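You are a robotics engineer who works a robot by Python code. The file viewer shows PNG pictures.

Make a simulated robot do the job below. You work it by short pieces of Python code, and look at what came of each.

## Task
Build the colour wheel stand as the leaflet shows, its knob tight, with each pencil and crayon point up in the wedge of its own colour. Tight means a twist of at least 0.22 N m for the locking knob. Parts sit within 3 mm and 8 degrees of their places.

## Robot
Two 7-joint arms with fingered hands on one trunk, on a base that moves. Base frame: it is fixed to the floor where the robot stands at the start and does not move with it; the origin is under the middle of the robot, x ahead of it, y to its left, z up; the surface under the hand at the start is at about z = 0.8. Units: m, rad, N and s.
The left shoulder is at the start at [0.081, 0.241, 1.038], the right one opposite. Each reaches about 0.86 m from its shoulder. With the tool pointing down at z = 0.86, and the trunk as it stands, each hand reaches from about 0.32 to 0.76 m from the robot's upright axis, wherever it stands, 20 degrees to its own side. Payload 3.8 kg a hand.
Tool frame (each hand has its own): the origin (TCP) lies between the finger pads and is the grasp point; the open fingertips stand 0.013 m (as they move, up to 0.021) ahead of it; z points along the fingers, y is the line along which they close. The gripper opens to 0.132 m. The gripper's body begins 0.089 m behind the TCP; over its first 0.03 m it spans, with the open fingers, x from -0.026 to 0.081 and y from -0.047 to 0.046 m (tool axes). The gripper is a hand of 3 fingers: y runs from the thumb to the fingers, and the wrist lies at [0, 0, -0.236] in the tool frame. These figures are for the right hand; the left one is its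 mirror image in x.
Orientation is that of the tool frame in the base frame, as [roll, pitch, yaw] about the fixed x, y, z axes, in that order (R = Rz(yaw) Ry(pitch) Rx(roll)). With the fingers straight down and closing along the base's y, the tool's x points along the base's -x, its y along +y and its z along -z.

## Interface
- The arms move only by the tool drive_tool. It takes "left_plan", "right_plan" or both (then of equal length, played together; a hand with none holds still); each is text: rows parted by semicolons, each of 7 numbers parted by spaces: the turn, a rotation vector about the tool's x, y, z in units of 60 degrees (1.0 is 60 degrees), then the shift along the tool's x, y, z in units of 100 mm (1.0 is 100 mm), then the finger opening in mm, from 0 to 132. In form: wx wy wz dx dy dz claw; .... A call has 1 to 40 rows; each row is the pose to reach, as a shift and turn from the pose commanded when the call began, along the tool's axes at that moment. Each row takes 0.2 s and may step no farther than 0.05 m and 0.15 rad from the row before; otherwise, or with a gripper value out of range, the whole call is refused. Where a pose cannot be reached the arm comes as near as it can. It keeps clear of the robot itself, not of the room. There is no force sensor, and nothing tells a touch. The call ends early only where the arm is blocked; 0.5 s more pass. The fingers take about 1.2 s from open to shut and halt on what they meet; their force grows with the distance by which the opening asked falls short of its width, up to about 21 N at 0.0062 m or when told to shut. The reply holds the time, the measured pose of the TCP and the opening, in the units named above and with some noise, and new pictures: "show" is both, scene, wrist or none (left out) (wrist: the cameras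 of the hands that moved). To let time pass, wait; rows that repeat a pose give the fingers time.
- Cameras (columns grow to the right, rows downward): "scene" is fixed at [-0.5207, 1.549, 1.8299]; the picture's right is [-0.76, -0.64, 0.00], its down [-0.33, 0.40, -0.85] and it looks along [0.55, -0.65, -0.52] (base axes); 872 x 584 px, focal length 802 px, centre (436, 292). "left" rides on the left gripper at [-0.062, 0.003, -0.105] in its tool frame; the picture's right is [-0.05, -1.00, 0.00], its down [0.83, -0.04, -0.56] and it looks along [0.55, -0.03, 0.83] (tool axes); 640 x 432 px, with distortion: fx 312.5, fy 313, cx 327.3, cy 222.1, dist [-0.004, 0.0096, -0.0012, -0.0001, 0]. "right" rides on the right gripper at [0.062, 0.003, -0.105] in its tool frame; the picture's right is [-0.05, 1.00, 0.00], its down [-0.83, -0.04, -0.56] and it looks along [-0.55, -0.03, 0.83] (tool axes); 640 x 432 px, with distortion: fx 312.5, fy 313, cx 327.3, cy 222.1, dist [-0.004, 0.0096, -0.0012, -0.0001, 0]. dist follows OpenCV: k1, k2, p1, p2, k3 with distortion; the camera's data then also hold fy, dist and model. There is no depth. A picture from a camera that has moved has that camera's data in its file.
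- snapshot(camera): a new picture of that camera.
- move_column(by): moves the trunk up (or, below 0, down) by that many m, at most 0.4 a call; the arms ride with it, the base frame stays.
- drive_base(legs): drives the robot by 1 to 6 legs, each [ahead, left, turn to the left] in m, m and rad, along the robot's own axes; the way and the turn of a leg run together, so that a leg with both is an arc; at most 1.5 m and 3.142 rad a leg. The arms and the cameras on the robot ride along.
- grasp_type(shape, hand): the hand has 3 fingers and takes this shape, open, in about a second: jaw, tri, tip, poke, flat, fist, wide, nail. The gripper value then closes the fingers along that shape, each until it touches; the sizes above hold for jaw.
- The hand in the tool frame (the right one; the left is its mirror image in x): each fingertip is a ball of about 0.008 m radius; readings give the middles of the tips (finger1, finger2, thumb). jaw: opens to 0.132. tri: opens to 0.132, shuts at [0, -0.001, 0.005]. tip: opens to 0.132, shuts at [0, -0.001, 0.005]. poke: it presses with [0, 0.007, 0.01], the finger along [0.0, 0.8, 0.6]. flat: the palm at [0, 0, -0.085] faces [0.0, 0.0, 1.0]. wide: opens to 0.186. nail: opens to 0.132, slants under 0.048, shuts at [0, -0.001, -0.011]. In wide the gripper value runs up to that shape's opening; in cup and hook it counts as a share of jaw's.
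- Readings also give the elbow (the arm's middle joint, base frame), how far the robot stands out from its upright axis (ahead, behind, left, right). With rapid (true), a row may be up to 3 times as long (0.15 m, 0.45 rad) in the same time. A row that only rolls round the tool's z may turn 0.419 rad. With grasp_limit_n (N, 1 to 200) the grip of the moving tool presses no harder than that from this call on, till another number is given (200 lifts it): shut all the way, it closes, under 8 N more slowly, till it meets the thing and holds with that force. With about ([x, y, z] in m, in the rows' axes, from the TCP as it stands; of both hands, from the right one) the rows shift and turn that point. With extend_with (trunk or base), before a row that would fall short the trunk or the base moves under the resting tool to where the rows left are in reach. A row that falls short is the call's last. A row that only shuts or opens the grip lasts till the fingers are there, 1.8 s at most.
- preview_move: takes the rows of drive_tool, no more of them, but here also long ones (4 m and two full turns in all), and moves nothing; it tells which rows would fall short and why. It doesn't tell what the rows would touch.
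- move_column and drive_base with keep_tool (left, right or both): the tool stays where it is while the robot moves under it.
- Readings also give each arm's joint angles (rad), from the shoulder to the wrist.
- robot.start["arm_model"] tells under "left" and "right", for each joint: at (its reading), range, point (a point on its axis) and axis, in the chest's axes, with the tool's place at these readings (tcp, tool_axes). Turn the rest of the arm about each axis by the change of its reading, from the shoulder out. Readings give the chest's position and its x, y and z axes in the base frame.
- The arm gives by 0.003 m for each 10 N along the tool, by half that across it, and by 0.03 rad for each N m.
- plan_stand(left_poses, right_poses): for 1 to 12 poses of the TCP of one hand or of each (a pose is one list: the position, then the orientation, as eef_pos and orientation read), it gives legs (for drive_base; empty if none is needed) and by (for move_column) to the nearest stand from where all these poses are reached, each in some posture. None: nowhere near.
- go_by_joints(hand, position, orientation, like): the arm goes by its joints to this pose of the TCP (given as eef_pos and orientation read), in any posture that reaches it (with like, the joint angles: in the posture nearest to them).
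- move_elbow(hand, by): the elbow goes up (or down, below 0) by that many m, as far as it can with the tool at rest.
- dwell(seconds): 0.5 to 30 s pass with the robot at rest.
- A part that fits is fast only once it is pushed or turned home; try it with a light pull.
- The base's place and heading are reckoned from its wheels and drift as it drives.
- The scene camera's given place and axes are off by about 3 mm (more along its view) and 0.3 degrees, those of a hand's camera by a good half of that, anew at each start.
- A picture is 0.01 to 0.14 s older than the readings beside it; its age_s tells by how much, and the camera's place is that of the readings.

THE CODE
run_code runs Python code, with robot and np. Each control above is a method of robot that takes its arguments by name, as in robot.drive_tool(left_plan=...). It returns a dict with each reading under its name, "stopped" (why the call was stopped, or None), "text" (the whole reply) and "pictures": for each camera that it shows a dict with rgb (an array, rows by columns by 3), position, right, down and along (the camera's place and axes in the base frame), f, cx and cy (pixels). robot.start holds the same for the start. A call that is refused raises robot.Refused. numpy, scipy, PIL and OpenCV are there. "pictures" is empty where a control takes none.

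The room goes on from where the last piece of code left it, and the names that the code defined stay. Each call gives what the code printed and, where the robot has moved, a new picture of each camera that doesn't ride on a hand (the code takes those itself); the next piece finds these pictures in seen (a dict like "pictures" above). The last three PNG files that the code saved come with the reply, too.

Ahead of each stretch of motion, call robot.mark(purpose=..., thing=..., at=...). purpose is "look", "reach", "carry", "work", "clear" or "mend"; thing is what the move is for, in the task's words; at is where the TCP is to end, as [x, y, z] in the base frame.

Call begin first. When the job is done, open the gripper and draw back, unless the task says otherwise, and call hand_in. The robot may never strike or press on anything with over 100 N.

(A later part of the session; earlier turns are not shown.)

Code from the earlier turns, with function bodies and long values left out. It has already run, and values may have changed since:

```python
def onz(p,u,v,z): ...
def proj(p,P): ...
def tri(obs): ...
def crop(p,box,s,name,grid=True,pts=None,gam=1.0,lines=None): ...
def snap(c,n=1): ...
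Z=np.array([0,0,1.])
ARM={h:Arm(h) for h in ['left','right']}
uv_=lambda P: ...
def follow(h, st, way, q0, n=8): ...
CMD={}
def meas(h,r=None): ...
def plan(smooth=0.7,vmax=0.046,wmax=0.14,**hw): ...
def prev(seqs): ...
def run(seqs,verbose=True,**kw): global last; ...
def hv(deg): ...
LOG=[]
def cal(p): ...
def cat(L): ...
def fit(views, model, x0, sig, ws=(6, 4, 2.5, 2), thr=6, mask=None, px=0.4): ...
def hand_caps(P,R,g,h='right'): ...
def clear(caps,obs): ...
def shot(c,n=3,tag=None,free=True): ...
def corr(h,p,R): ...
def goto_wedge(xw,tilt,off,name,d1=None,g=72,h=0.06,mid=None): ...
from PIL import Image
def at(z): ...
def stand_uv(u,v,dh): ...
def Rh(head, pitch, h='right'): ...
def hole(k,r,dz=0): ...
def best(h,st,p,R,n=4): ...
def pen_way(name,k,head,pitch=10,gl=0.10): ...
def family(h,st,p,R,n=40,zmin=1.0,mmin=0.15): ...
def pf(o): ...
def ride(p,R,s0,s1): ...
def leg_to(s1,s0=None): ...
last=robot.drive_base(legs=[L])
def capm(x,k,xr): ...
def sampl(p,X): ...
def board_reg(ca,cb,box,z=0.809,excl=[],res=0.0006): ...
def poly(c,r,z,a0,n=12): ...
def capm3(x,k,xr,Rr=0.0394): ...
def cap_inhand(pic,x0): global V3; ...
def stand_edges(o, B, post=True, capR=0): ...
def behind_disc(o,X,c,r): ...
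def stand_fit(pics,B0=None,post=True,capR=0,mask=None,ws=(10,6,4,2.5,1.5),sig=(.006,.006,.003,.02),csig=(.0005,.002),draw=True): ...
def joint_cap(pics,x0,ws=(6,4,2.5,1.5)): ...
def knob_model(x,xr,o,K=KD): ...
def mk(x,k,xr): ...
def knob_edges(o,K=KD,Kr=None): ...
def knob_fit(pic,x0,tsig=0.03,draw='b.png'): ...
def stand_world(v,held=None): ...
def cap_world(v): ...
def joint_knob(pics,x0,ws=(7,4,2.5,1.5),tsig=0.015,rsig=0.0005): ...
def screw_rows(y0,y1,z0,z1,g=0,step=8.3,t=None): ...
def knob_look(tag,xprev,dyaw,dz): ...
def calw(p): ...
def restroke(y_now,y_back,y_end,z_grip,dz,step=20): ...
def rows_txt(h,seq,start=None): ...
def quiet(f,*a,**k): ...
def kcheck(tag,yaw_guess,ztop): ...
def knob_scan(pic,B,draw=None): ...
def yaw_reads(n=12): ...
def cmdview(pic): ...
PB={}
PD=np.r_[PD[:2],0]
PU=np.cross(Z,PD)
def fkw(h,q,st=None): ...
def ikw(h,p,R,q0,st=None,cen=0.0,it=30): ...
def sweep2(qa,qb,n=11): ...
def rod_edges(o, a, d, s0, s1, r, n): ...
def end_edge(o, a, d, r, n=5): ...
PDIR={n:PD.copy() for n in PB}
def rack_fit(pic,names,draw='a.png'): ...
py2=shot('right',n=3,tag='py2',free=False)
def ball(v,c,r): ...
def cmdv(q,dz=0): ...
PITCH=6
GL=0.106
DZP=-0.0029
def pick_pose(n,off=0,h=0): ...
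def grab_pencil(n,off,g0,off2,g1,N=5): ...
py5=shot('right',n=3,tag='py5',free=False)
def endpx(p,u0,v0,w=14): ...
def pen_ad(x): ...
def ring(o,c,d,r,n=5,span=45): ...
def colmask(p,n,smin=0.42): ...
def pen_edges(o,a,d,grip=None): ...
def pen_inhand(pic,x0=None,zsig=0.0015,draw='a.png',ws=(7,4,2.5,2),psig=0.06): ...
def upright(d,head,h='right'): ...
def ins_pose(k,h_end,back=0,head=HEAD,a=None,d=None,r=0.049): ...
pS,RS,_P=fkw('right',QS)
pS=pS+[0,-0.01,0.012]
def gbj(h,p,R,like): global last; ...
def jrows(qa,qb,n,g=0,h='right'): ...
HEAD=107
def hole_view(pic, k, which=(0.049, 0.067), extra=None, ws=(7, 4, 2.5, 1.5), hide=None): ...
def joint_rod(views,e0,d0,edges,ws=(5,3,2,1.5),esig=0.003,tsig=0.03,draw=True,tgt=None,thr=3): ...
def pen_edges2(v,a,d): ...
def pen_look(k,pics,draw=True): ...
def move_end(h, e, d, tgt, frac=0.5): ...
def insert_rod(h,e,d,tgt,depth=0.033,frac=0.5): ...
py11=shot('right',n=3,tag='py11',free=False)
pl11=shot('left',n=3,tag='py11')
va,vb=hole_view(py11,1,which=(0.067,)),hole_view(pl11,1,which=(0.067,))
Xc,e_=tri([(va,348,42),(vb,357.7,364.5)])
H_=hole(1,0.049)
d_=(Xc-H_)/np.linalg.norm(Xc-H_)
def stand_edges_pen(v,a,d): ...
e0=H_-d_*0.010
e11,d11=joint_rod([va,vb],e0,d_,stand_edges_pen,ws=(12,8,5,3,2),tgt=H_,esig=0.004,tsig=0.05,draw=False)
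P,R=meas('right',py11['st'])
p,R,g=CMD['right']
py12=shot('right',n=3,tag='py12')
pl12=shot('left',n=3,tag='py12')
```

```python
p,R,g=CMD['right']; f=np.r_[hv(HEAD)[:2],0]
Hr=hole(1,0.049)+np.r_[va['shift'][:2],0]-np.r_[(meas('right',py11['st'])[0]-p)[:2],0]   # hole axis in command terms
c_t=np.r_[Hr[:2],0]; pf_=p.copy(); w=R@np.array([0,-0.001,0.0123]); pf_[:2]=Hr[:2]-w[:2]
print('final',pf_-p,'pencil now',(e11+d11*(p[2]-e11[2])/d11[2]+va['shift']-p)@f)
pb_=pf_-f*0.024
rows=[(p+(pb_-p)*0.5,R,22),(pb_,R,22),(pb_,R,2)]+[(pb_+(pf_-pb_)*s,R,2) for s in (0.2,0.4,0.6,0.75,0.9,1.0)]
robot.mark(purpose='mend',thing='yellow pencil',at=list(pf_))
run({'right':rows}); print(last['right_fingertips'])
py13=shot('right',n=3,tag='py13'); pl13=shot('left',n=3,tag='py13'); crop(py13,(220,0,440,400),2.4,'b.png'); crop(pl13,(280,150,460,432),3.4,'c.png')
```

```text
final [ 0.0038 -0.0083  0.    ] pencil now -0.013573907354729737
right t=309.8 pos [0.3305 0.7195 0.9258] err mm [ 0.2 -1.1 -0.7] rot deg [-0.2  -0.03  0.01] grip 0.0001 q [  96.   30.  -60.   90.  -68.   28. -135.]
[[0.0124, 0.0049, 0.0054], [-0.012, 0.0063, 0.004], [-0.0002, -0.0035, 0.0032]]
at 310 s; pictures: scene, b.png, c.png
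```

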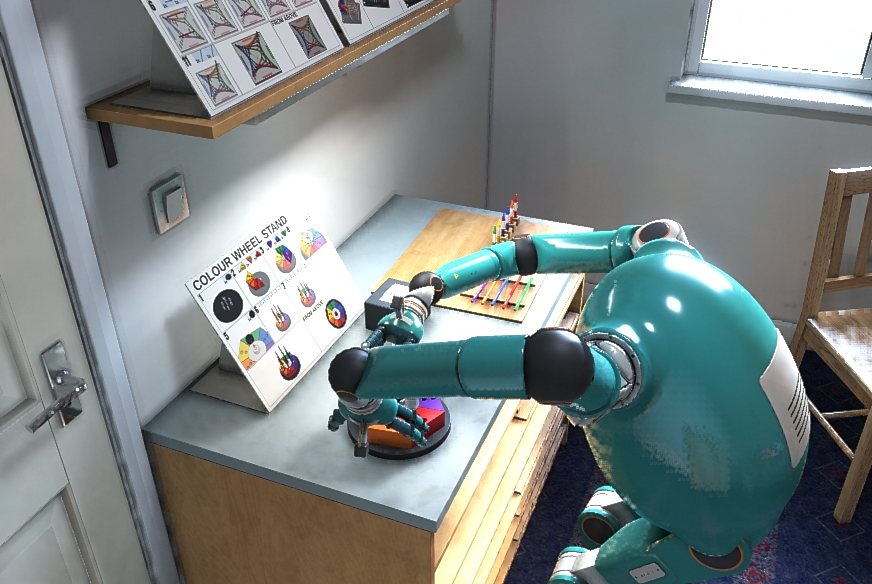

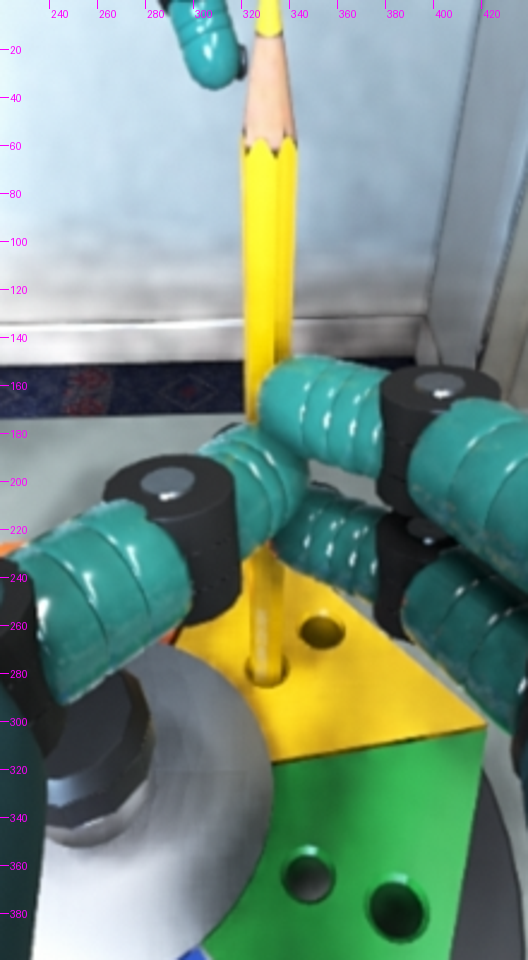

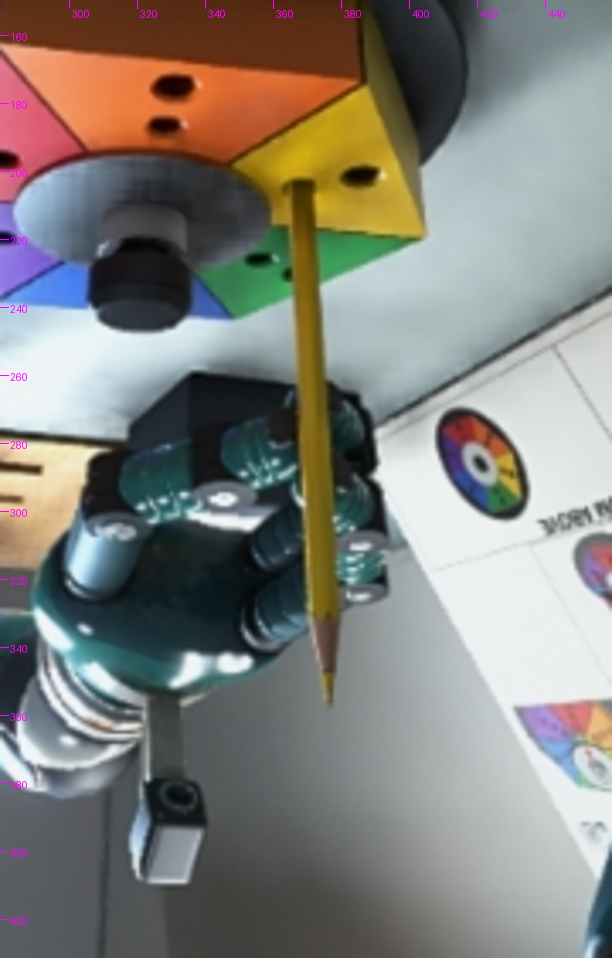

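```python
va,vb=hole_view(py13,1,which=(0.067,)),hole_view(pl13,1,which=(0.067,))
def stand_edges_pen(v,a,d):
    o=v['position']; L=rod_edges(o,a,d,0.045,0.075,0.0039,8)+rod_edges(o,a,d,0.135,0.151,0.0039,8)+[ring(o,a+d*0.1669,d,0.0016,5,30)]
    return cat(L)
e13,d13=joint_rod([va,vb],H_-Z*0.035,Z,stand_edges_pen,ws=(10,6,4,2.5,2),tgt=H_,esig=0.004,tsig=0.05,draw=False)
for v,nm,box in ((va,'a.png',(260,0,420,330)),(vb,'b.png',(320,190,400,400))): crop(v,box,900/(box[3]-box[1]),nm,pts=proj(v,stand_edges_pen(v,e13,d13)[0]))
print('left-only tip', onz(vb,376.3,357.5,0.99), proj(vb,e13+d13*0.175))
```

```text
end-hole mm [ -0.78   1.12 -36.63] lean deg [-0.55  1.95] 73 0.69 | shifts [array([ 2.2, -0.6, -1.1]), array([-0.1,  0.2, -0.4])] [(15, 0.4), (16, 0.35)]
left-only tip [0.3472 0.7124 0.99  ] [[376.268  357.7999]]
at 310 s; pictures: a.png, b.png
```

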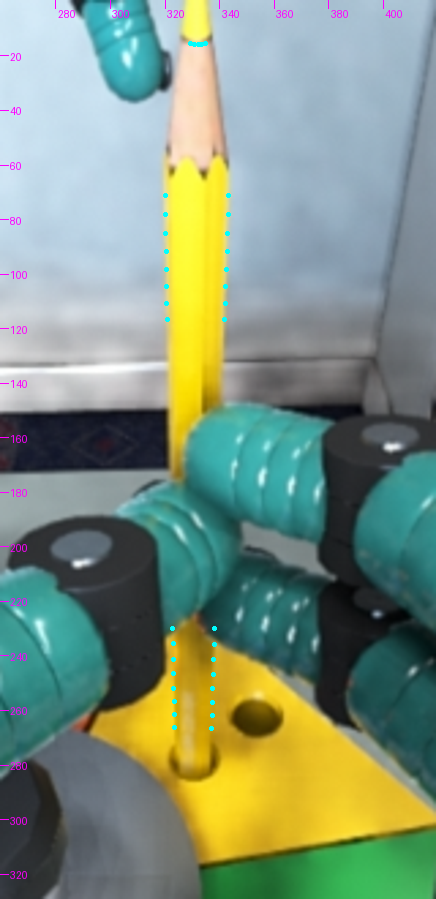

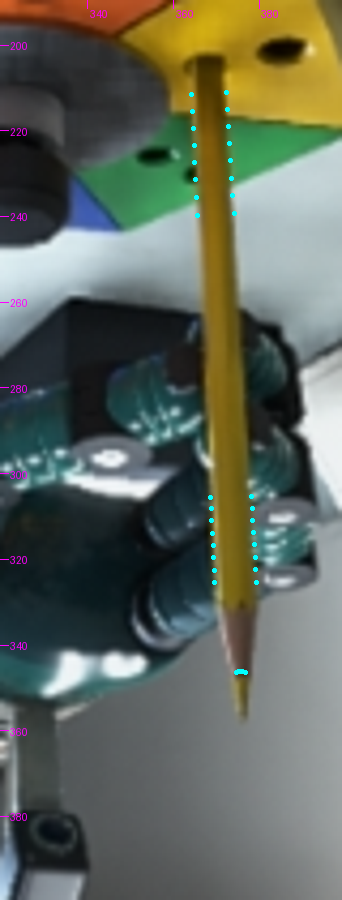

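```python
print(last['right_elbow'])
def pen_edges_apex(o,a,d):
    return cat(rod_edges(o,a,d,0.004,0.07,0.0039,24)+rod_edges(o,a,d,0.125,0.151,0.0039,10)+[end_edge(o,a,d,0.0036),ring(o,a+d*0.156,d,0.0035,3,3)])
for pic,x0 in ((py2,[0.0007,0.002,-0.01,np.radians(10.5),0.0986]),(py5,[0.00085,0.0008,0.072,np.radians(7.1),0.1064])):
    v=cal(pic); P,R=meas('right',pic['st']); v.pop('st')
    def m(x,k,xr): a,d=pen_ad(x); return pen_edges_apex(v['position'],P+R@a,R@d)
    x,inf=fit([v],m,x0,[.002,.003,.06,.06,.003],ws=(4,2.5,2),thr=3,px=0.6); print((x*[1e3,1e3,57.3,57.3,1e3]).round(2),inf['rms'])
stn=last['robot x, y, heading']
def swivel_family(h,p,R,q0,steps=40,st=None):
    # walk the null space both ways
    out=[]; q,e,m=ikw(h,p,R,q0,st)
    for sg in (1,-1):
        qq=q.copy(); nv=None
        for i in range(steps):
            t,R_,P,A=ARM[h].fk(qq); J=np.vstack([np.cross(A,t-P).T,A.T]); n=np.linalg.svd(J)[2][-1]
            n=n*np.sign(n@nv) if nv is not None else n*sg*np.sign(n[2]); nv=n
            qq,e,m=ikw(h,p,R,qq+0.1*n,st,it=6)
            if e>0.002 or m<0.02: break
            out.append((qq.copy(),fkw(h,qq,st)[2][3]))
    return sorted(out,key=lambda o:o[1][2])
for pitch in (0,4,8):
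  for head in (85,95,107,118):
    for k in (2,4):
        R=Rh(head,pitch); p=hole(k,0.049,0.08); F=swivel_family('right',p,R,np.radians([90,25,-52,95,-90,35,-115]))
        F=[f for f in F if f[0][5]>np.radians(26) and abs(f[0][4])<np.radians(150) and abs(f[0][6])<np.radians(160)]
        print(pitch,head,k,(np.degrees(F[-1][0]).round(0),F[-1][1].round(3)) if F else None)
```

```text
[0.3569, 0.2045, 0.9491]
[ 0.68  2.09 -0.56 10.74 99.43] 0.17
[  0.84   0.65   4.1    7.17 106.27] 0.21
0 85 2 (array([  64.,    6.,  -42.,  109., -149.,   36.,  -89.]), array([0.22 , 0.247, 0.78 ]))
0 85 4 (array([  59.,   20.,  -42.,  125., -148.,   36.,  -81.]), array([0.235, 0.162, 0.777]))
0 95 2 (array([  72.,   14.,  -45.,  104., -124.,   28., -101.]), array([0.27 , 0.228, 0.814]))
0 95 4 (array([  67.,   28.,  -45.,  119., -123.,   27.,  -95.]), array([0.279, 0.141, 0.816]))
0 107 2 (array([  78.,   16.,  -45.,   94.,  -85.,   32., -134.]), array([0.294, 0.231, 0.84 ]))
0 107 4 (array([  71.,   29.,  -43.,  110.,  -84.,   31., -130.]), array([0.295, 0.148, 0.832]))
0 118 2 (array([  87.,   19.,  -51.,   83.,  -52.,   38., -159.]), array([0.323, 0.239, 0.884]))
0 118 4 (array([  82.,   34.,  -53.,  100.,  -47.,   34., -158.]), array([0.333, 0.151, 0.886]))
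4 85 2 (array([  66.,    5.,  -41.,  110., -150.,   42.,  -87.]), array([0.227, 0.253, 0.786]))
4 85 4 (array([  64.,   22.,  -44.,  126., -150.,   41.,  -75.]), array([0.257, 0.162, 0.794]))
4 95 2 (array([  80.,   20.,  -52.,  105., -130.,   26.,  -85.]), array([0.307, 0.218, 0.854]))
4 95 4 (array([  73.,   33.,  -50.,  120., -129.,   27.,  -83.]), array([0.307, 0.136, 0.848]))
4 107 2 (array([  81.,   18.,  -47.,   95.,  -89.,   32., -126.]), array([0.309, 0.228, 0.858]))
4 107 4 (array([  74.,   31.,  -45.,  111.,  -88.,   32., -122.]), array([0.309, 0.146, 0.85 ]))
4 118 2 (array([  93.,   23.,  -59.,   84.,  -47.,   34., -158.]), array([0.342, 0.233, 0.919]))
4 118 4 (array([  88.,   37.,  -59.,  101.,  -43.,   31., -158.]), array([0.351, 0.147, 0.923]))
8 85 2 (array([  69.,    6.,  -41.,  110., -150.,   47.,  -84.]), array([0.239, 0.257, 0.797]))
8 85 4 (array([  69.,   25.,  -46.,  127., -150.,   45.,  -69.]), array([0.282, 0.161, 0.818]))
8 95 2 (array([  87.,   24.,  -58.,  106., -134.,   26.,  -73.]), array([0.333, 0.215, 0.893]))
8 95 4 (array([  81.,   37.,  -55.,  121., -133.,   27.,  -72.]), array([0.332, 0.133, 0.887]))
8 107 2 (array([  89.,   23.,  -55.,   96.,  -88.,   27., -119.]), array([0.336, 0.221, 0.9  ]))
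8 107 4 (array([  82.,   36.,  -53.,  112.,  -88.,   27., -116.]), array([0.336, 0.137, 0.894]))
8 118 2 (array([  99.,   26.,  -66.,   85.,  -41.,   30., -158.]), array([0.357, 0.232, 0.956]))
8 118 4 (array([  96.,   41.,  -67.,  102.,  -37.,   27., -159.]), array([0.365, 0.146, 0.963]))
at 310 s; pictures: none, as the robot has not moved
```

```python
import inspect
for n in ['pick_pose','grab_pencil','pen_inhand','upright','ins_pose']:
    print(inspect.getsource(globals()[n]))
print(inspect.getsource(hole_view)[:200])
print('GL',GL,'PITCH',PITCH,'DZP',DZP,'HEAD',HEAD, 'PB',PB,'PDIR',PDIR, 'PD',PD,'PU',PU)
ps=shot('scene',4); pl=shot('left',3); pr=shot('right',3,free=False)
Image.fromarray(ps['rgb']).resize((1308,876)).save('a.png'); Image.fromarray(pl['rgb']).resize((1280,864)).save('b.png'); Image.fromarray(pr['rgb']).resize((1280,864)).save('c.png')
```

```text
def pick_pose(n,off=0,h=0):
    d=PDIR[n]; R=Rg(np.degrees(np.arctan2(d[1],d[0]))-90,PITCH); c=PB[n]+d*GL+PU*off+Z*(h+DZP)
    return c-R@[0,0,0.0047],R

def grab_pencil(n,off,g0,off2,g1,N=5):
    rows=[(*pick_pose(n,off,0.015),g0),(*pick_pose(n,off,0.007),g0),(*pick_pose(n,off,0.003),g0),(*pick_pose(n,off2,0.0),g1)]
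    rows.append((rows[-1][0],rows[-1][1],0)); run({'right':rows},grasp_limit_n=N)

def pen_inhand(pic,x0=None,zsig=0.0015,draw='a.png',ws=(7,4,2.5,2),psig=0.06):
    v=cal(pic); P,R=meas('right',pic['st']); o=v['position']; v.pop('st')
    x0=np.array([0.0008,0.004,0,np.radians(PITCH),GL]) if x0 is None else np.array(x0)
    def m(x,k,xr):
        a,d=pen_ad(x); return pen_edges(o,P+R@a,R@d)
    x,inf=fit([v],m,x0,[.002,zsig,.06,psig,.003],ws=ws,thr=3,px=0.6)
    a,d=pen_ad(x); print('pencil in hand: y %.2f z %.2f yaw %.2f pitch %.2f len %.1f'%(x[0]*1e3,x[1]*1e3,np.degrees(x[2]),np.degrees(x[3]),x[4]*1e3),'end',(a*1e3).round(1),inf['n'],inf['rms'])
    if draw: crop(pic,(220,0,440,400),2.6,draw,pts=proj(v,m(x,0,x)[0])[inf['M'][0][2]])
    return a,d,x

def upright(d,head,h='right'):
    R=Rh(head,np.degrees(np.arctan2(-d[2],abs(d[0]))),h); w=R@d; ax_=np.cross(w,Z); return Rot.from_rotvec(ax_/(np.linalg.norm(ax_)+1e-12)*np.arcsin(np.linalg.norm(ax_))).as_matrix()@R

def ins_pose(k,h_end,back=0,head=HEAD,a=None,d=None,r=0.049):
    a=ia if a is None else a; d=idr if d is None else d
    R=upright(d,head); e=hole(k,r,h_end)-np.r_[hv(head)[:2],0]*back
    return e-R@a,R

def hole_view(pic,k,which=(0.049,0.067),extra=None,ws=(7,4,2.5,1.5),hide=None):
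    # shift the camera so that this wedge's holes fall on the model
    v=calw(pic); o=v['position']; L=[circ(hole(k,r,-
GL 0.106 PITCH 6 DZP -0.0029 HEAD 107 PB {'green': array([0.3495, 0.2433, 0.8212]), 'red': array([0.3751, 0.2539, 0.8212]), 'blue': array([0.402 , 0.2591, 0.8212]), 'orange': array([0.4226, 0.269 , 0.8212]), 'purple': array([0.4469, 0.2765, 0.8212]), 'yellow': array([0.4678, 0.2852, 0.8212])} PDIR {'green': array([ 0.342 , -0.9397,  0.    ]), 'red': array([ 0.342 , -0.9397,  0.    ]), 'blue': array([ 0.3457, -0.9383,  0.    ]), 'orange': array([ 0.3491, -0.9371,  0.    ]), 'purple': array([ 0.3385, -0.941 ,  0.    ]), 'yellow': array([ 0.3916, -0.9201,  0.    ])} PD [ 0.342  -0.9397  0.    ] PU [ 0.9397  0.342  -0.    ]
at 310 s; pictures: a.png, b.png, c.png
```

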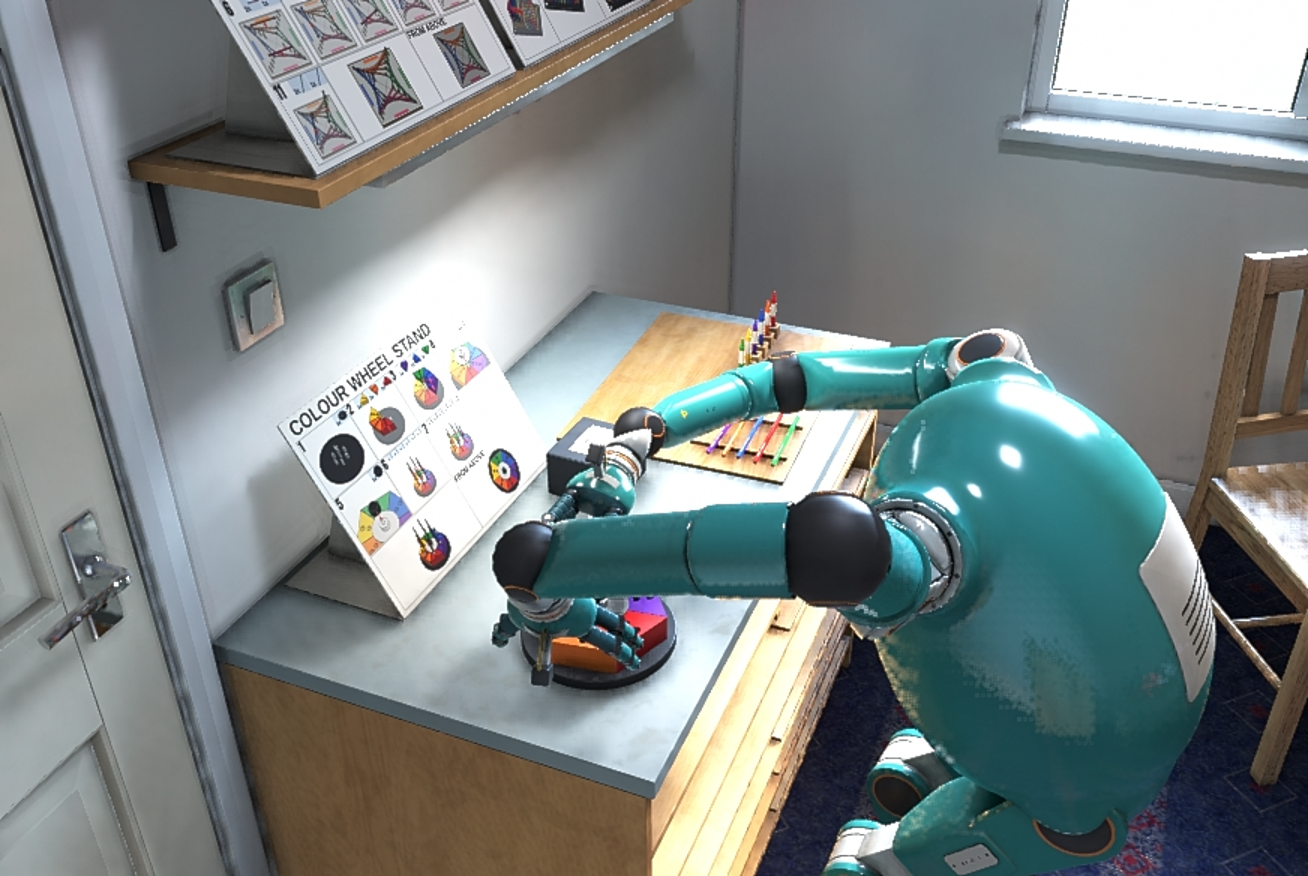

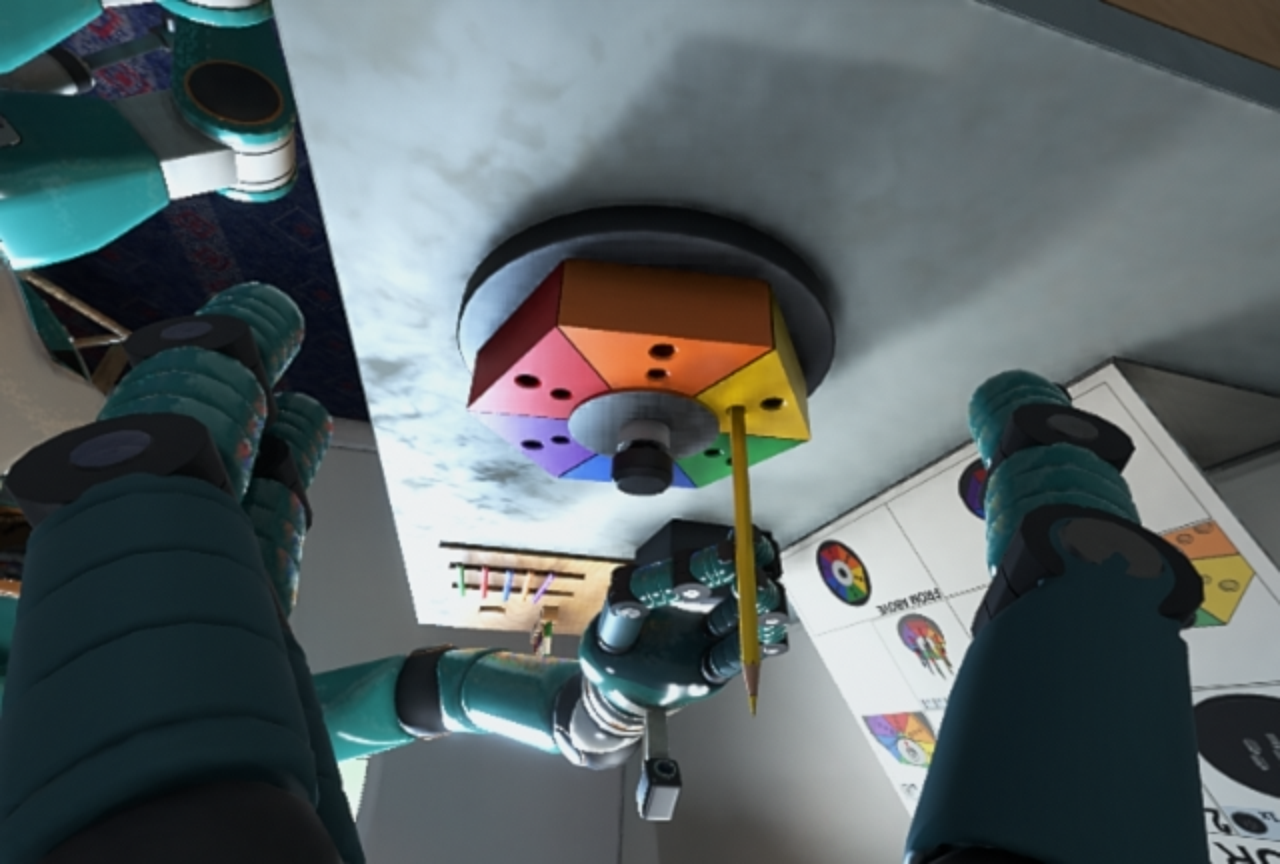

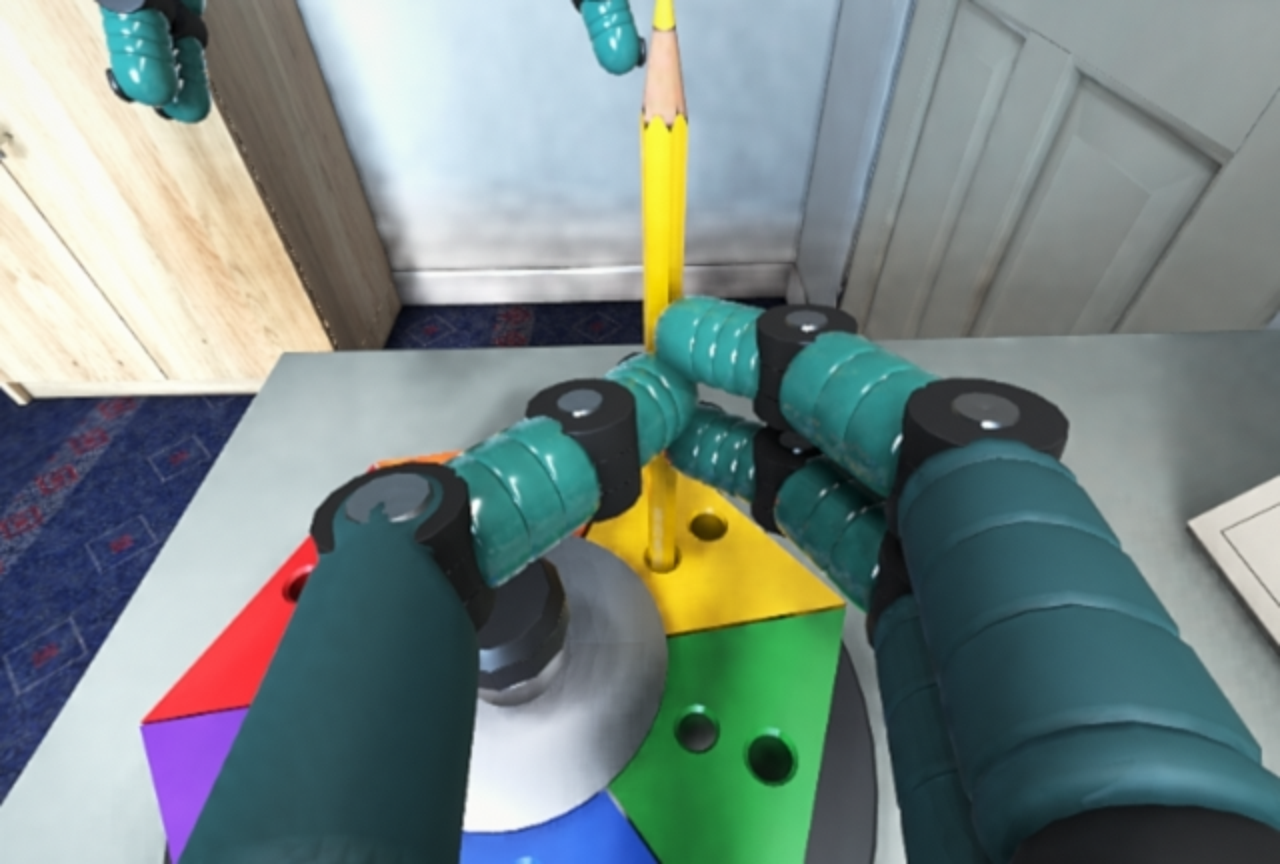

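```python
print([k for k in last.keys()])
for i,p in list(enumerate(LOG))[-45:]:
    st=p['st']
    if p['cam']!='right': continue
    P,R=meas('right',st)
    ks=[k for k in st if 'right' in k and ('finger' in k or 'tip' in k or 'thumb' in k)]
    print(i,p['tag'],st.get('time'),P.round(3),'op',st.get('right_opening',st.get('right_gripper')),[ (k,st[k]) for k in ks])
```

```text
['stopped', 'text', 'clock', 'left_eef_pos', 'left_orientation', 'left_grip_width', 'left_shape', 'left_fingertips', 'left_joint angles', 'left_elbow', 'right_eef_pos', 'right_orientation', 'right_grip_width', 'right_shape', 'right_fingertips', 'right_joint angles', 'right_elbow', "right joints allow a turn about the tool's z of", 'trunk travel left (down, up)', 'robot x, y, heading', 'stands out', 'chest position', 'chest axes', 'pictures']
128 k14 None [0.301 0.681 0.883] op None [('right_fingertips', [[0.0127, 0.0187, 0.0049], [-0.0117, 0.0185, 0.0044], [0.0002, -0.0194, 0.0029]])]
130 k15 None [0.304 0.682 0.882] op None [('right_fingertips', [[0.0122, 0.0168, 0.0038], [-0.0116, 0.02, 0.0053], [0.0002, -0.0194, 0.0029]])]
132 k16 None [0.304 0.68  0.882] op None [('right_fingertips', [[0.0122, 0.0168, 0.0038], [-0.0116, 0.02, 0.0053], [0.0002, -0.0194, 0.0029]])]
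134 k17 None [0.301 0.68  0.881] op None [('right_fingertips', [[0.0122, 0.0168, 0.0038], [-0.0116, 0.02, 0.0053], [0.0002, -0.0194, 0.0029]])]
136 k18 None [0.301 0.683 0.882] op None [('right_fingertips', [[0.0126, 0.0187, 0.0055], [-0.0126, 0.0196, 0.0042], [0.0002, -0.0194, 0.0029]])]
138 k19 None [0.308 0.682 0.881] op None [('right_fingertips', [[0.0118, 0.0137, 0.0036], [-0.0121, 0.0222, 0.0055], [0.0002, -0.0174, 0.0024]])]
140 k19 None [0.302 0.68  0.88 ] op None [('right_fingertips', [[0.0124, 0.0035, 0.0], [-0.0125, 0.024, 0.0066], [0.0003, -0.0118, 0.0023]])]
142 k20 None [0.305 0.681 0.882] op None [('right_fingertips', [[0.0121, 0.032, 0.0052], [-0.0118, 0.0333, 0.0048], [-0.0006, -0.032, 0.0034]])]
144 k21 None [0.3   0.692 0.882] op None [('right_fingertips', [[0.0121, 0.032, 0.0052], [-0.0118, 0.0314, 0.005], [-0.0006, -0.032, 0.0034]])]
145 k22 None [0.3   0.695 0.881] op None [('right_fingertips', [[0.0124, 0.0201, 0.0044], [-0.0121, 0.0189, 0.0049], [-0.0004, -0.0189, 0.0034]])]
147 k23 None [0.3   0.694 0.882] op None [('right_fingertips', [[0.0118, 0.0297, 0.0052], [-0.0124, 0.0304, 0.0048], [0.0, -0.032, 0.0045]])]
149 py1 None [0.506 0.193 0.851] op None [('right_fingertips', [[0.0124, 0.0136, 0.0047], [-0.0117, 0.013, 0.0057], [-0.001, -0.0164, 0.0041]])]
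150 py2 None [0.506 0.194 0.824] op None [('right_fingertips', [[0.0125, 0.0104, 0.0035], [-0.0126, 0.0102, 0.0035], [0.0001, -0.0102, 0.0025]])]
151 py3 None [0.507 0.198 0.881] op None [('right_fingertips', [[0.0112, 0.0056, 0.0042], [-0.0127, 0.0042, 0.0054], [0.0, -0.0046, 0.0037]])]
152 py4 None [0.508 0.189 0.849] op None [('right_fingertips', [[0.0119, 0.0148, 0.0051], [-0.0123, 0.0156, 0.005], [0.0, -0.0168, 0.0043]])]
153 py5 None [0.509 0.188 0.824] op None [('right_fingertips', [[0.0121, 0.0109, 0.0055], [-0.0118, 0.0103, 0.0056], [-0.0005, -0.0115, 0.0049]])]
154 py6 None [0.51  0.188 0.853] op None [('right_fingertips', [[0.0121, 0.0109, 0.0055], [-0.0118, 0.0103, 0.0056], [-0.0006, -0.0105, 0.0035]])]
155 py7 None [0.467 0.455 0.967] op None [('right_fingertips', [[0.0116, 0.01, 0.0042], [-0.0118, 0.0103, 0.0056], [-0.0006, -0.0105, 0.0035]])]
156 py8 None [0.452 0.652 1.034] op None [('right_fingertips', [[0.0123, 0.0099, 0.0036], [-0.0118, 0.0103, 0.0056], [-0.0006, -0.0105, 0.0035]])]
158 py9 None [0.323 0.733 0.973] op None [('right_fingertips', [[0.0123, 0.0099, 0.0036], [-0.0118, 0.0103, 0.0056], [0.0006, -0.0104, 0.004]])]
160 py10 None [0.326 0.73  0.964] op None [('right_fingertips', [[0.0123, 0.0099, 0.0036], [-0.0118, 0.0103, 0.0056], [0.0006, -0.0104, 0.004]])]
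162 py11 None [0.328 0.729 0.928] op None [('right_fingertips', [[0.0121, 0.0044, 0.0058], [-0.0112, 0.0034, 0.0052], [0.0006, -0.0039, 0.0038]])]
164 py11 None [0.328 0.729 0.928] op None [('right_fingertips', [[0.0121, 0.0044, 0.0058], [-0.0112, 0.0034, 0.0052], [0.0006, -0.0039, 0.0038]])]
166 py12 None [0.327 0.729 0.927] op None [('right_fingertips', [[0.0116, 0.0191, 0.005], [-0.0118, 0.0188, 0.0046], [0.0002, -0.0208, 0.004]])]
168 py13 None [0.33  0.721 0.926] op None [('right_fingertips', [[0.0124, 0.0049, 0.0054], [-0.012, 0.0063, 0.004], [-0.0002, -0.0035, 0.0032]])]
172 None None [0.33  0.721 0.927] op None [('right_fingertips', [[0.0124, 0.0049, 0.0054], [-0.012, 0.0063, 0.004], [-0.0002, -0.0035, 0.0032]])]
at 310 s; pictures: none, as the robot has not moved
```

```python
ims=[]
for i in (150,153,154,155,158,160,162):
    crop(LOG[i],(285,130,385,250),3.6,'t.png',grid=False); ims.append(np.array(Image.open('t.png')))
ims.append(np.zeros_like(ims[0]))
Image.fromarray(np.vstack([np.hstack(ims[:4]),np.hstack(ims[4:])])).save('a.png')
print([ (i,LOG[i]['tag'],LOG[i]['st']['clock'],LOG[i]['st']['right_grip_width']) for i in (149,150,151,152,153,154,155,156,158,160,162)])
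ims=[]
for i in (157,159,161,163):
    print(LOG[i]['cam']); crop(LOG[i],(290,180,430,400),2.6,'t.png',grid=False,gam=0.7); ims.append(np.array(Image.open('t.png')))
Image.fromarray(np.hstack(ims)).save('b.png')
```

```text
[(149, 'py1', 275.3, 0.0133), (150, 'py2', 276.9, 0.0097), (151, 'py3', 278.4, 0.0), (152, 'py4', 279.3, 0.0142), (153, 'py5', 281.0, 0.0058), (154, 'py6', 282.2, 0.005), (155, 'py7', 285.7, 0.0054), (156, 'py8', 288.5, 0.005), (158, 'py9', 290.9, 0.0046), (160, 'py10', 291.8, 0.0046), (162, 'py11', 293.7, 0.0001)]
left
left
left
left
at 310 s; pictures: a.png, t.png, b.png
```

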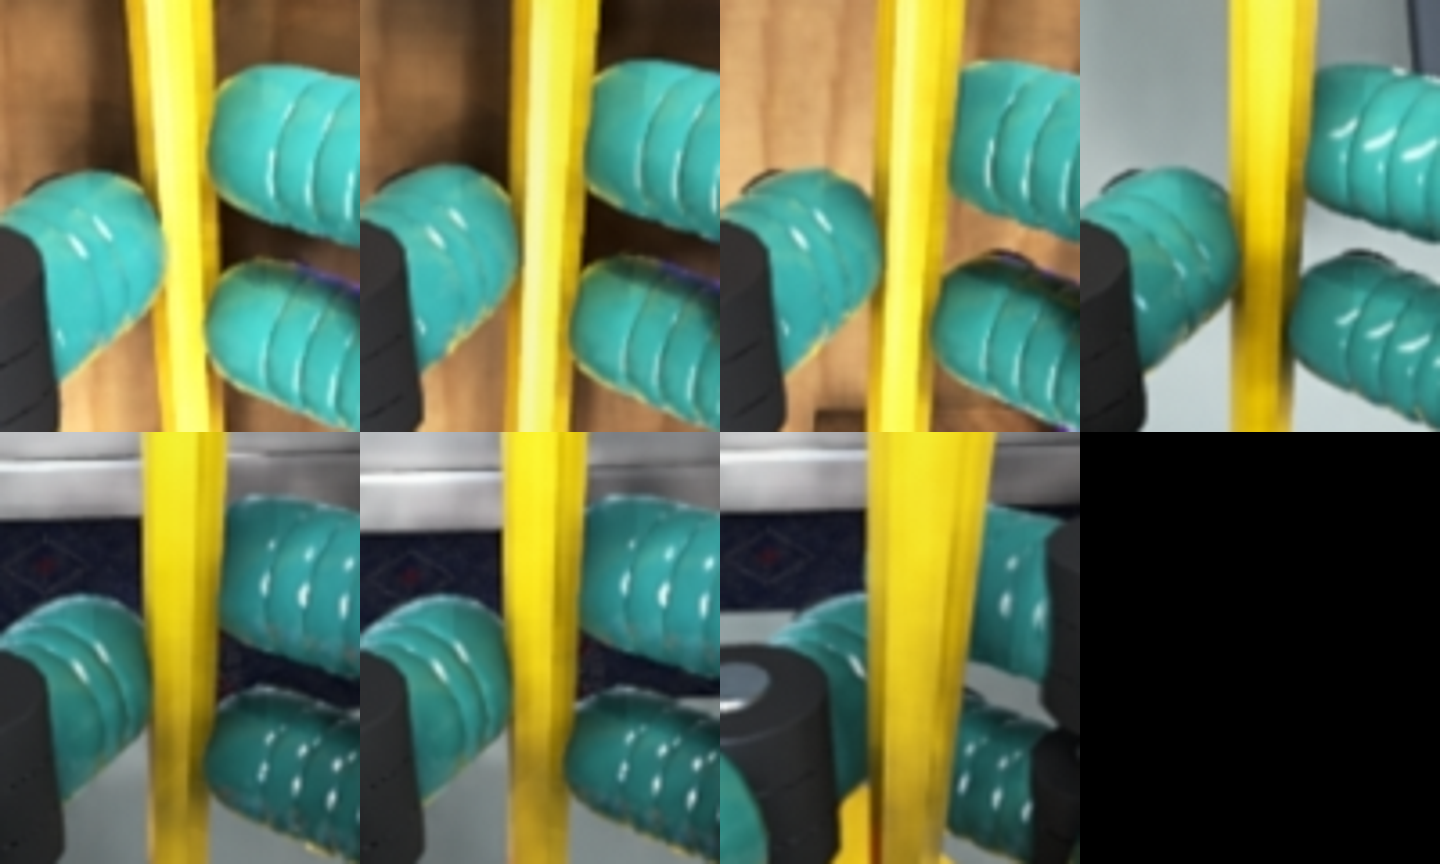

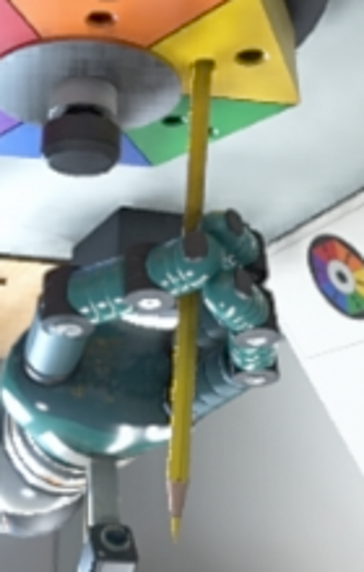

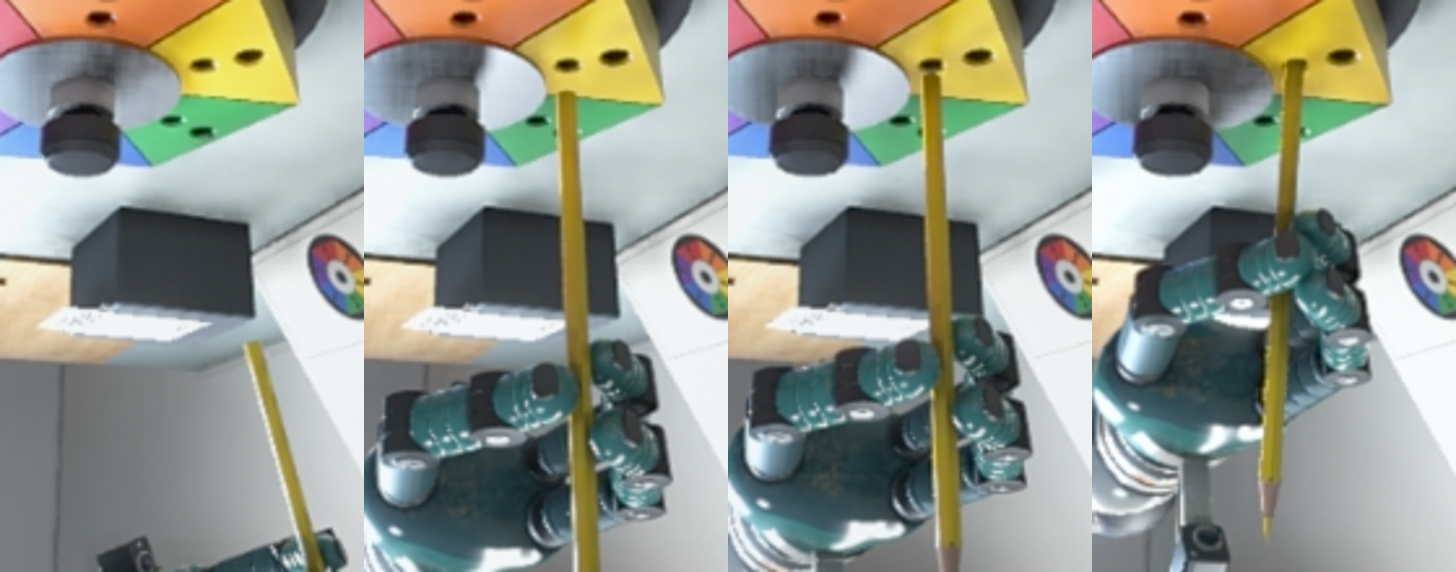

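```python
q_now=np.array(last['right_joint angles']); S0=np.array(last['robot x, y, heading']); print('uv now',uv_(S0[:2]) if True else None)
def pobs(ks): return [(hole(k,0.049,0),hole(k,0.049,0.14),0.004+0.002) for k in ks]
def ins_nom(k,head,pitch,zt=0.940,r=0.049):
    R=Rh(head,pitch); c=hole(k,r); c[2]=zt; return c-R@[0,0,0.003],R
def elbow_at(p,R,st=None,q0=None,q6min=25):
    fam=swivel_family('right',p,R,q_now if q0 is None else q0,st=st,steps=25)
    ok=[(q,e) for q,e in fam if np.degrees(q[5])>=q6min and e[2]<1.02]
    if not ok: return None
    # highest elbow of the low branch
    best=None
    for q,e in fam:
        if np.degrees(q[5])<q6min or e[2]>1.02: break
        best=(q,e)
    return best
order=[2,0,3,4,5]; done=[1]
for k in order:
    s=''
    for head in range(90,150,5):
        p,R=ins_nom(k,head,3)
        c=min(clear(hand_caps(p-hv(head)*b,R,g),pobs(done))[0] for g,b in ((6,0),(16,0),(16,0.02),(16,0.04)))
        e=elbow_at(p,R)
        s+=' %d:%+.0f/%s'%(head,c*1e3,'%.2f'%e[1][2] if e else '--')
    print(k,s); done.append(k)
```

```text
Traceback (most recent call last):
  File "code172", line 2, in <module>
    q_now=np.array(last['right_joint angles']); S0=np.array(last['robot x, y, heading']); print('uv now',uv_(S0[:2]) if True else None)
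                                                                                                         ~~~^^^^^^^^
  File "code9", line 2, in <lambda>
    uv_=lambda P:np.array([P@U,P@V,P[2]])
                           ~^~
ValueError: matmul: Input operand 1 has a mismatch in its core dimension 0, with gufunc signature (n?,k),(k,m?)->(n?,m?) (size 3 is different from 2)
at 310 s; pictures: none, as the robot has not moved
```

```python
print('uv now',uv_(np.r_[S0[:2],0])) if 'S0' in globals() else None
def pobs(ks): return [(hole(k,0.049,0),hole(k,0.049,0.14),0.004+0.002) for k in ks]
def ins_nom(k,head,pitch,zt=0.940,r=0.049):
    R=Rh(head,pitch); c=hole(k,r); c[2]=zt; return c-R@[0,0,0.003],R
def elbow_at(p,R,st=None,q0=None,q6min=25):
    fam=swivel_family('right',p,R,q_now if q0 is None else q0,st=st,steps=25)
    best=None
    for q,e in fam:
        if np.degrees(q[5])<q6min or e[2]>1.02: break
        best=(q,e)
    return best
order=[2,0,3,4,5]; done=[1]
for k in order:
    s=''
    for head in range(90,150,5):
        p,R=ins_nom(k,head,3)
        c=min(clear(hand_caps(p-hv(head)*b,R,g),pobs(done))[0] for g,b in ((6,0),(16,0),(16,0.02),(16,0.04)))
        e=elbow_at(p,R)
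        s+=' %d:%+.0f/%s'%(head,c*1e3,'%.2f'%e[1][2] if e else '--')
    print(k,s); done.append(k)
```

```text
uv now [0.033  0.3879 0.    ]
2  90:+7/-- 95:+4/-- 100:+1/-- 105:-1/0.87 110:-4/0.88 115:-7/0.93 120:-11/0.95 125:-14/0.94 130:-17/0.94 135:-17/0.93 140:-17/0.93 145:-13/0.93
0  90:+28/-- 95:+30/-- 100:+31/0.87 105:+32/0.91 110:+33/0.95 115:+34/0.94 120:+33/0.94 125:+32/0.93 130:+31/0.92 135:+30/0.93 140:+29/-- 145:+27/--
3  90:+26/-- 95:+25/-- 100:+24/-- 105:+23/-- 110:+22/0.87 115:+22/0.90 120:+20/0.95 125:+16/0.94 130:+10/0.94 135:+3/0.93 140:-2/0.93 145:-8/0.93
4  90:+28/-- 95:+30/-- 100:+31/-- 105:+32/0.86 110:+33/0.88 115:+34/0.92 120:+33/0.95 125:+32/0.94 130:+31/0.93 135:+26/0.93 140:+20/0.92 145:+15/0.92
5  90:+16/-- 95:+17/-- 100:+18/0.87 105:+18/0.88 110:+19/0.93 115:+20/0.95 120:+21/0.94 125:+20/0.93 130:+19/0.92 135:+16/0.93 140:+13/0.92 145:+10/0.92
at 310 s; pictures: none, as the robot has not moved
```

```python
for (u,v,dh) in [(0.033,0.388,-5),(0.033,0.44,-5),(0.033,0.48,-5),(-0.02,0.388,-5),(-0.02,0.44,-5),(0.033,0.388,-15),(0.033,0.44,-15)]:
    st=stand_uv(u,v,dh); s=''
    for k,head,pi in [(2,100,3),(2,100,6),(2,104,3),(2,104,6),(0,110,3),(3,112,3),(4,112,3),(5,112,3)]:
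        p,R=ins_nom(k,head,pi); e=elbow_at(p,R,st)
        s+=' k%d/%d/%d:%s'%(k,head,pi,'%.2f'%e[1][2] if e else '--')
    print((u,v,dh),s)
p,R=ins_nom(2,103,5)
for q,e in swivel_family('right',p,R,q_now,steps=25)[::3]: print(np.degrees(q).round(0),e.round(3))
```

```text
(0.033, 0.388, -5)  k2/100/3:-- k2/100/6:-- k2/104/3:0.87 k2/104/6:0.88 k0/110/3:0.95 k3/112/3:0.88 k4/112/3:0.90 k5/112/3:0.95
(0.033, 0.44, -5)  k2/100/3:-- k2/100/6:-- k2/104/3:0.87 k2/104/6:0.89 k0/110/3:0.95 k3/112/3:0.90 k4/112/3:0.92 k5/112/3:0.95
(0.033, 0.48, -5)  k2/100/3:0.85 k2/100/6:-- k2/104/3:0.87 k2/104/6:0.90 k0/110/3:0.94 k3/112/3:0.91 k4/112/3:0.95 k5/112/3:0.94
(-0.02, 0.388, -5)  k2/100/3:0.88 k2/100/6:0.89 k2/104/3:0.89 k2/104/6:0.91 k0/110/3:0.94 k3/112/3:0.92 k4/112/3:0.95 k5/112/3:0.95
(-0.02, 0.44, -5)  k2/100/3:0.87 k2/100/6:0.89 k2/104/3:0.90 k2/104/6:0.91 k0/110/3:0.94 k3/112/3:0.95 k4/112/3:0.95 k5/112/3:0.94
(0.033, 0.388, -15)  k2/100/3:0.87 k2/100/6:0.89 k2/104/3:0.88 k2/104/6:0.91 k0/110/3:0.95 k3/112/3:0.92 k4/112/3:0.94 k5/112/3:0.94
(0.033, 0.44, -15)  k2/100/3:0.87 k2/100/6:0.88 k2/104/3:0.89 k2/104/6:0.90 k0/110/3:0.94 k3/112/3:0.93 k4/112/3:0.95 k5/112/3:0.94
[ 105.   32.  -79.  100.  -21.   -1. -170.] [0.37  0.209 0.993]
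[ 106.   32.  -79.  100.  -33.   -1. -158.] [0.37  0.209 0.994]
[ 106.   32.  -79.  100.  -45.   -1. -146.] [0.37  0.209 0.994]
[ 106.   32.  -79.  100.  -57.   -1. -133.] [0.37  0.209 0.996]
[ 107.   33.  -80.  101.  -73.   -2. -117.] [0.371 0.21  1.   ]
[ 110.   33.  -84.  101.  -83.   -5. -105.] [0.373 0.213 1.016]
[118.  33. -94. 101. -83. -14. -98.] [0.373 0.224 1.057]
[ 126.   32. -104.  100.  -80.  -23.  -94.] [0.367 0.241 1.099]
[ 135.   29. -114.  100.  -77.  -33.  -90.] [0.354 0.263 1.137]
[ 142.   24. -124.  100.  -73.  -42.  -86.] [0.334 0.291 1.171]
[ 149.   18. -133.  100.  -69.  -52.  -81.] [0.306 0.321 1.197]
[ 155.   11. -142.   99.  -64.  -61.  -76.] [0.274 0.354 1.214]
at 310 s; pictures: none, as the robot has not moved
```

```python
PITCH=4; DZP=-0.0020
p0,R0_,_=CMD['right']
pH,RH=pick_pose('orange',0,0.028)
way=[(p0-hv(107)*0.06+[0,0,0.012],R0_,4),(p0-hv(107)*0.12+[0.02,0,0.04],Rh(95,25),8),(pS,RS,8),(pH+[0,0.02,0.05],RH,8),(pH,RH,8)]
seq=plan(right=way); r=prev(seq)
out=follow('right',S0,[(s[0],s[1]) for s in seq['right']],q_now,n=2)
for s,o in list(zip(seq['right'],out))[::2]: print(s[0].round(3),np.degrees(o[0]).round(0),'m %.2f e %.4f'%(o[1],o[2]),o[3].round(3))
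```

```text
rows 28 | every row is in reach
right fingertips at the last pose, as now bent (base frame): [[0.459, 0.157, 0.845], [0.45, 0.179, 0.848], [0.463, 0.171, 0.848]]
[0.333 0.711 0.928] [  93.   30.  -56.   91.  -73.   31. -132.] m 0.67 e 0.0000 [0.354 0.198 0.933]
[0.357 0.652 0.945] [  92.   40.  -53.  100.  -76.   34. -123.] m 0.77 e 0.0000 [0.36  0.142 0.949]
[0.386 0.604 0.964] [101.  52. -59. 108. -87.  34. -96.] m 0.62 e 0.0000 [0.367 0.096 1.016]
[0.403 0.573 0.966] [103.  58. -61. 114. -99.  36. -68.] m 0.52 e 0.0000 [0.362 0.07  1.038]
[0.419 0.545 0.966] [ 103.   61.  -59.  118. -107.   43.  -46.] m 0.45 e 0.0000 [0.357 0.054 1.047]
[0.434 0.517 0.966] [ 104.   63.  -58.  120. -109.   51.  -29.] m 0.42 e 0.0000 [0.353 0.046 1.058]
[0.45  0.488 0.966] [ 107.   65.  -58.  120. -107.   59.  -15.] m 0.42 e 0.0000 [0.351 0.042 1.074]
[0.464 0.458 0.965] [ 112.   66.  -60.  117. -102.   66.   -4.] m 0.45 e 0.0000 [0.348 0.04  1.093]
[0.467 0.413 0.955] [114.  71. -63. 118. -97.  71.   7.] m 0.46 e 0.0000 [0.337 0.022 1.108]
[0.465 0.361 0.943] [116.  76. -66. 118. -92.  75.  16.] m 0.45 e 0.0000 [0.322 0.    1.119]
[0.464 0.31  0.931] [117.  81. -69. 117. -86.  79.  24.] m 0.47 e 0.0000 [ 0.306 -0.02   1.126]
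[0.462 0.259 0.918] [117.  85. -73. 113. -80.  83.  29.] m 0.52 e 0.0000 [ 0.291 -0.037  1.13 ]
[0.46  0.208 0.904] [116.  88. -77. 109. -75.  86.  34.] m 0.51 e 0.0000 [ 0.278 -0.052  1.13 ]
[0.46  0.173 0.861] [110.  91. -78. 108. -76.  83.  33.] m 0.54 e 0.0000 [ 0.267 -0.065  1.117]
at 310 s; pictures: scene
```

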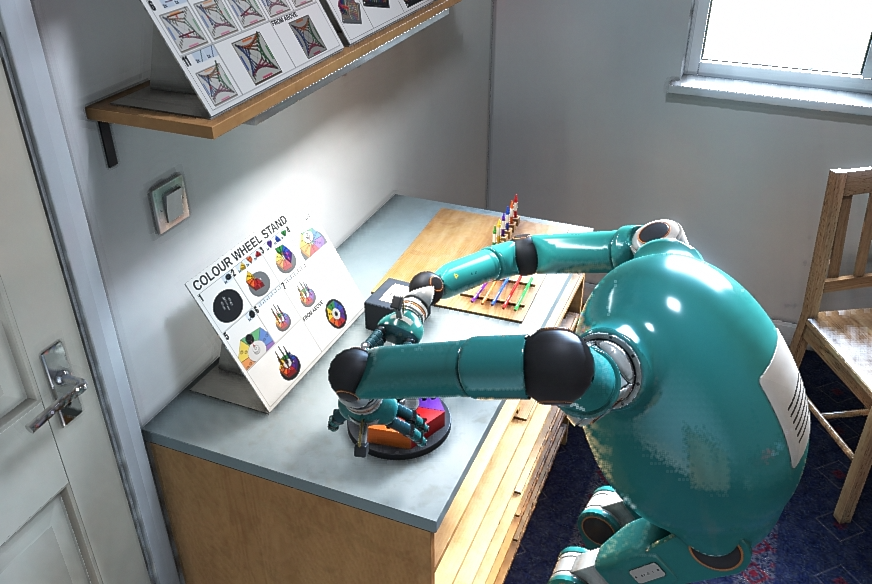

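```python
robot.mark(purpose='reach',thing='orange pencil',at=[float(x) for x in pH])
run(seq)
p1=shot('right',4,'po1'); pl=shot('left',2,'po1')
Image.fromarray(p1['rgb']).resize((1280,864)).save('a.png'); crop(pl,(200,80,460,400),3,'b.png')
```

```text
right t=315.9 pos [0.4607 0.169  0.8522] err mm [ 1.  -0.4  0.3] rot deg [0.19 0.17 0.07] grip 0.0076 q [114.  91. -84. 107. -76.  80.  32.]
at 316 s; pictures: scene, a.png, b.png
```

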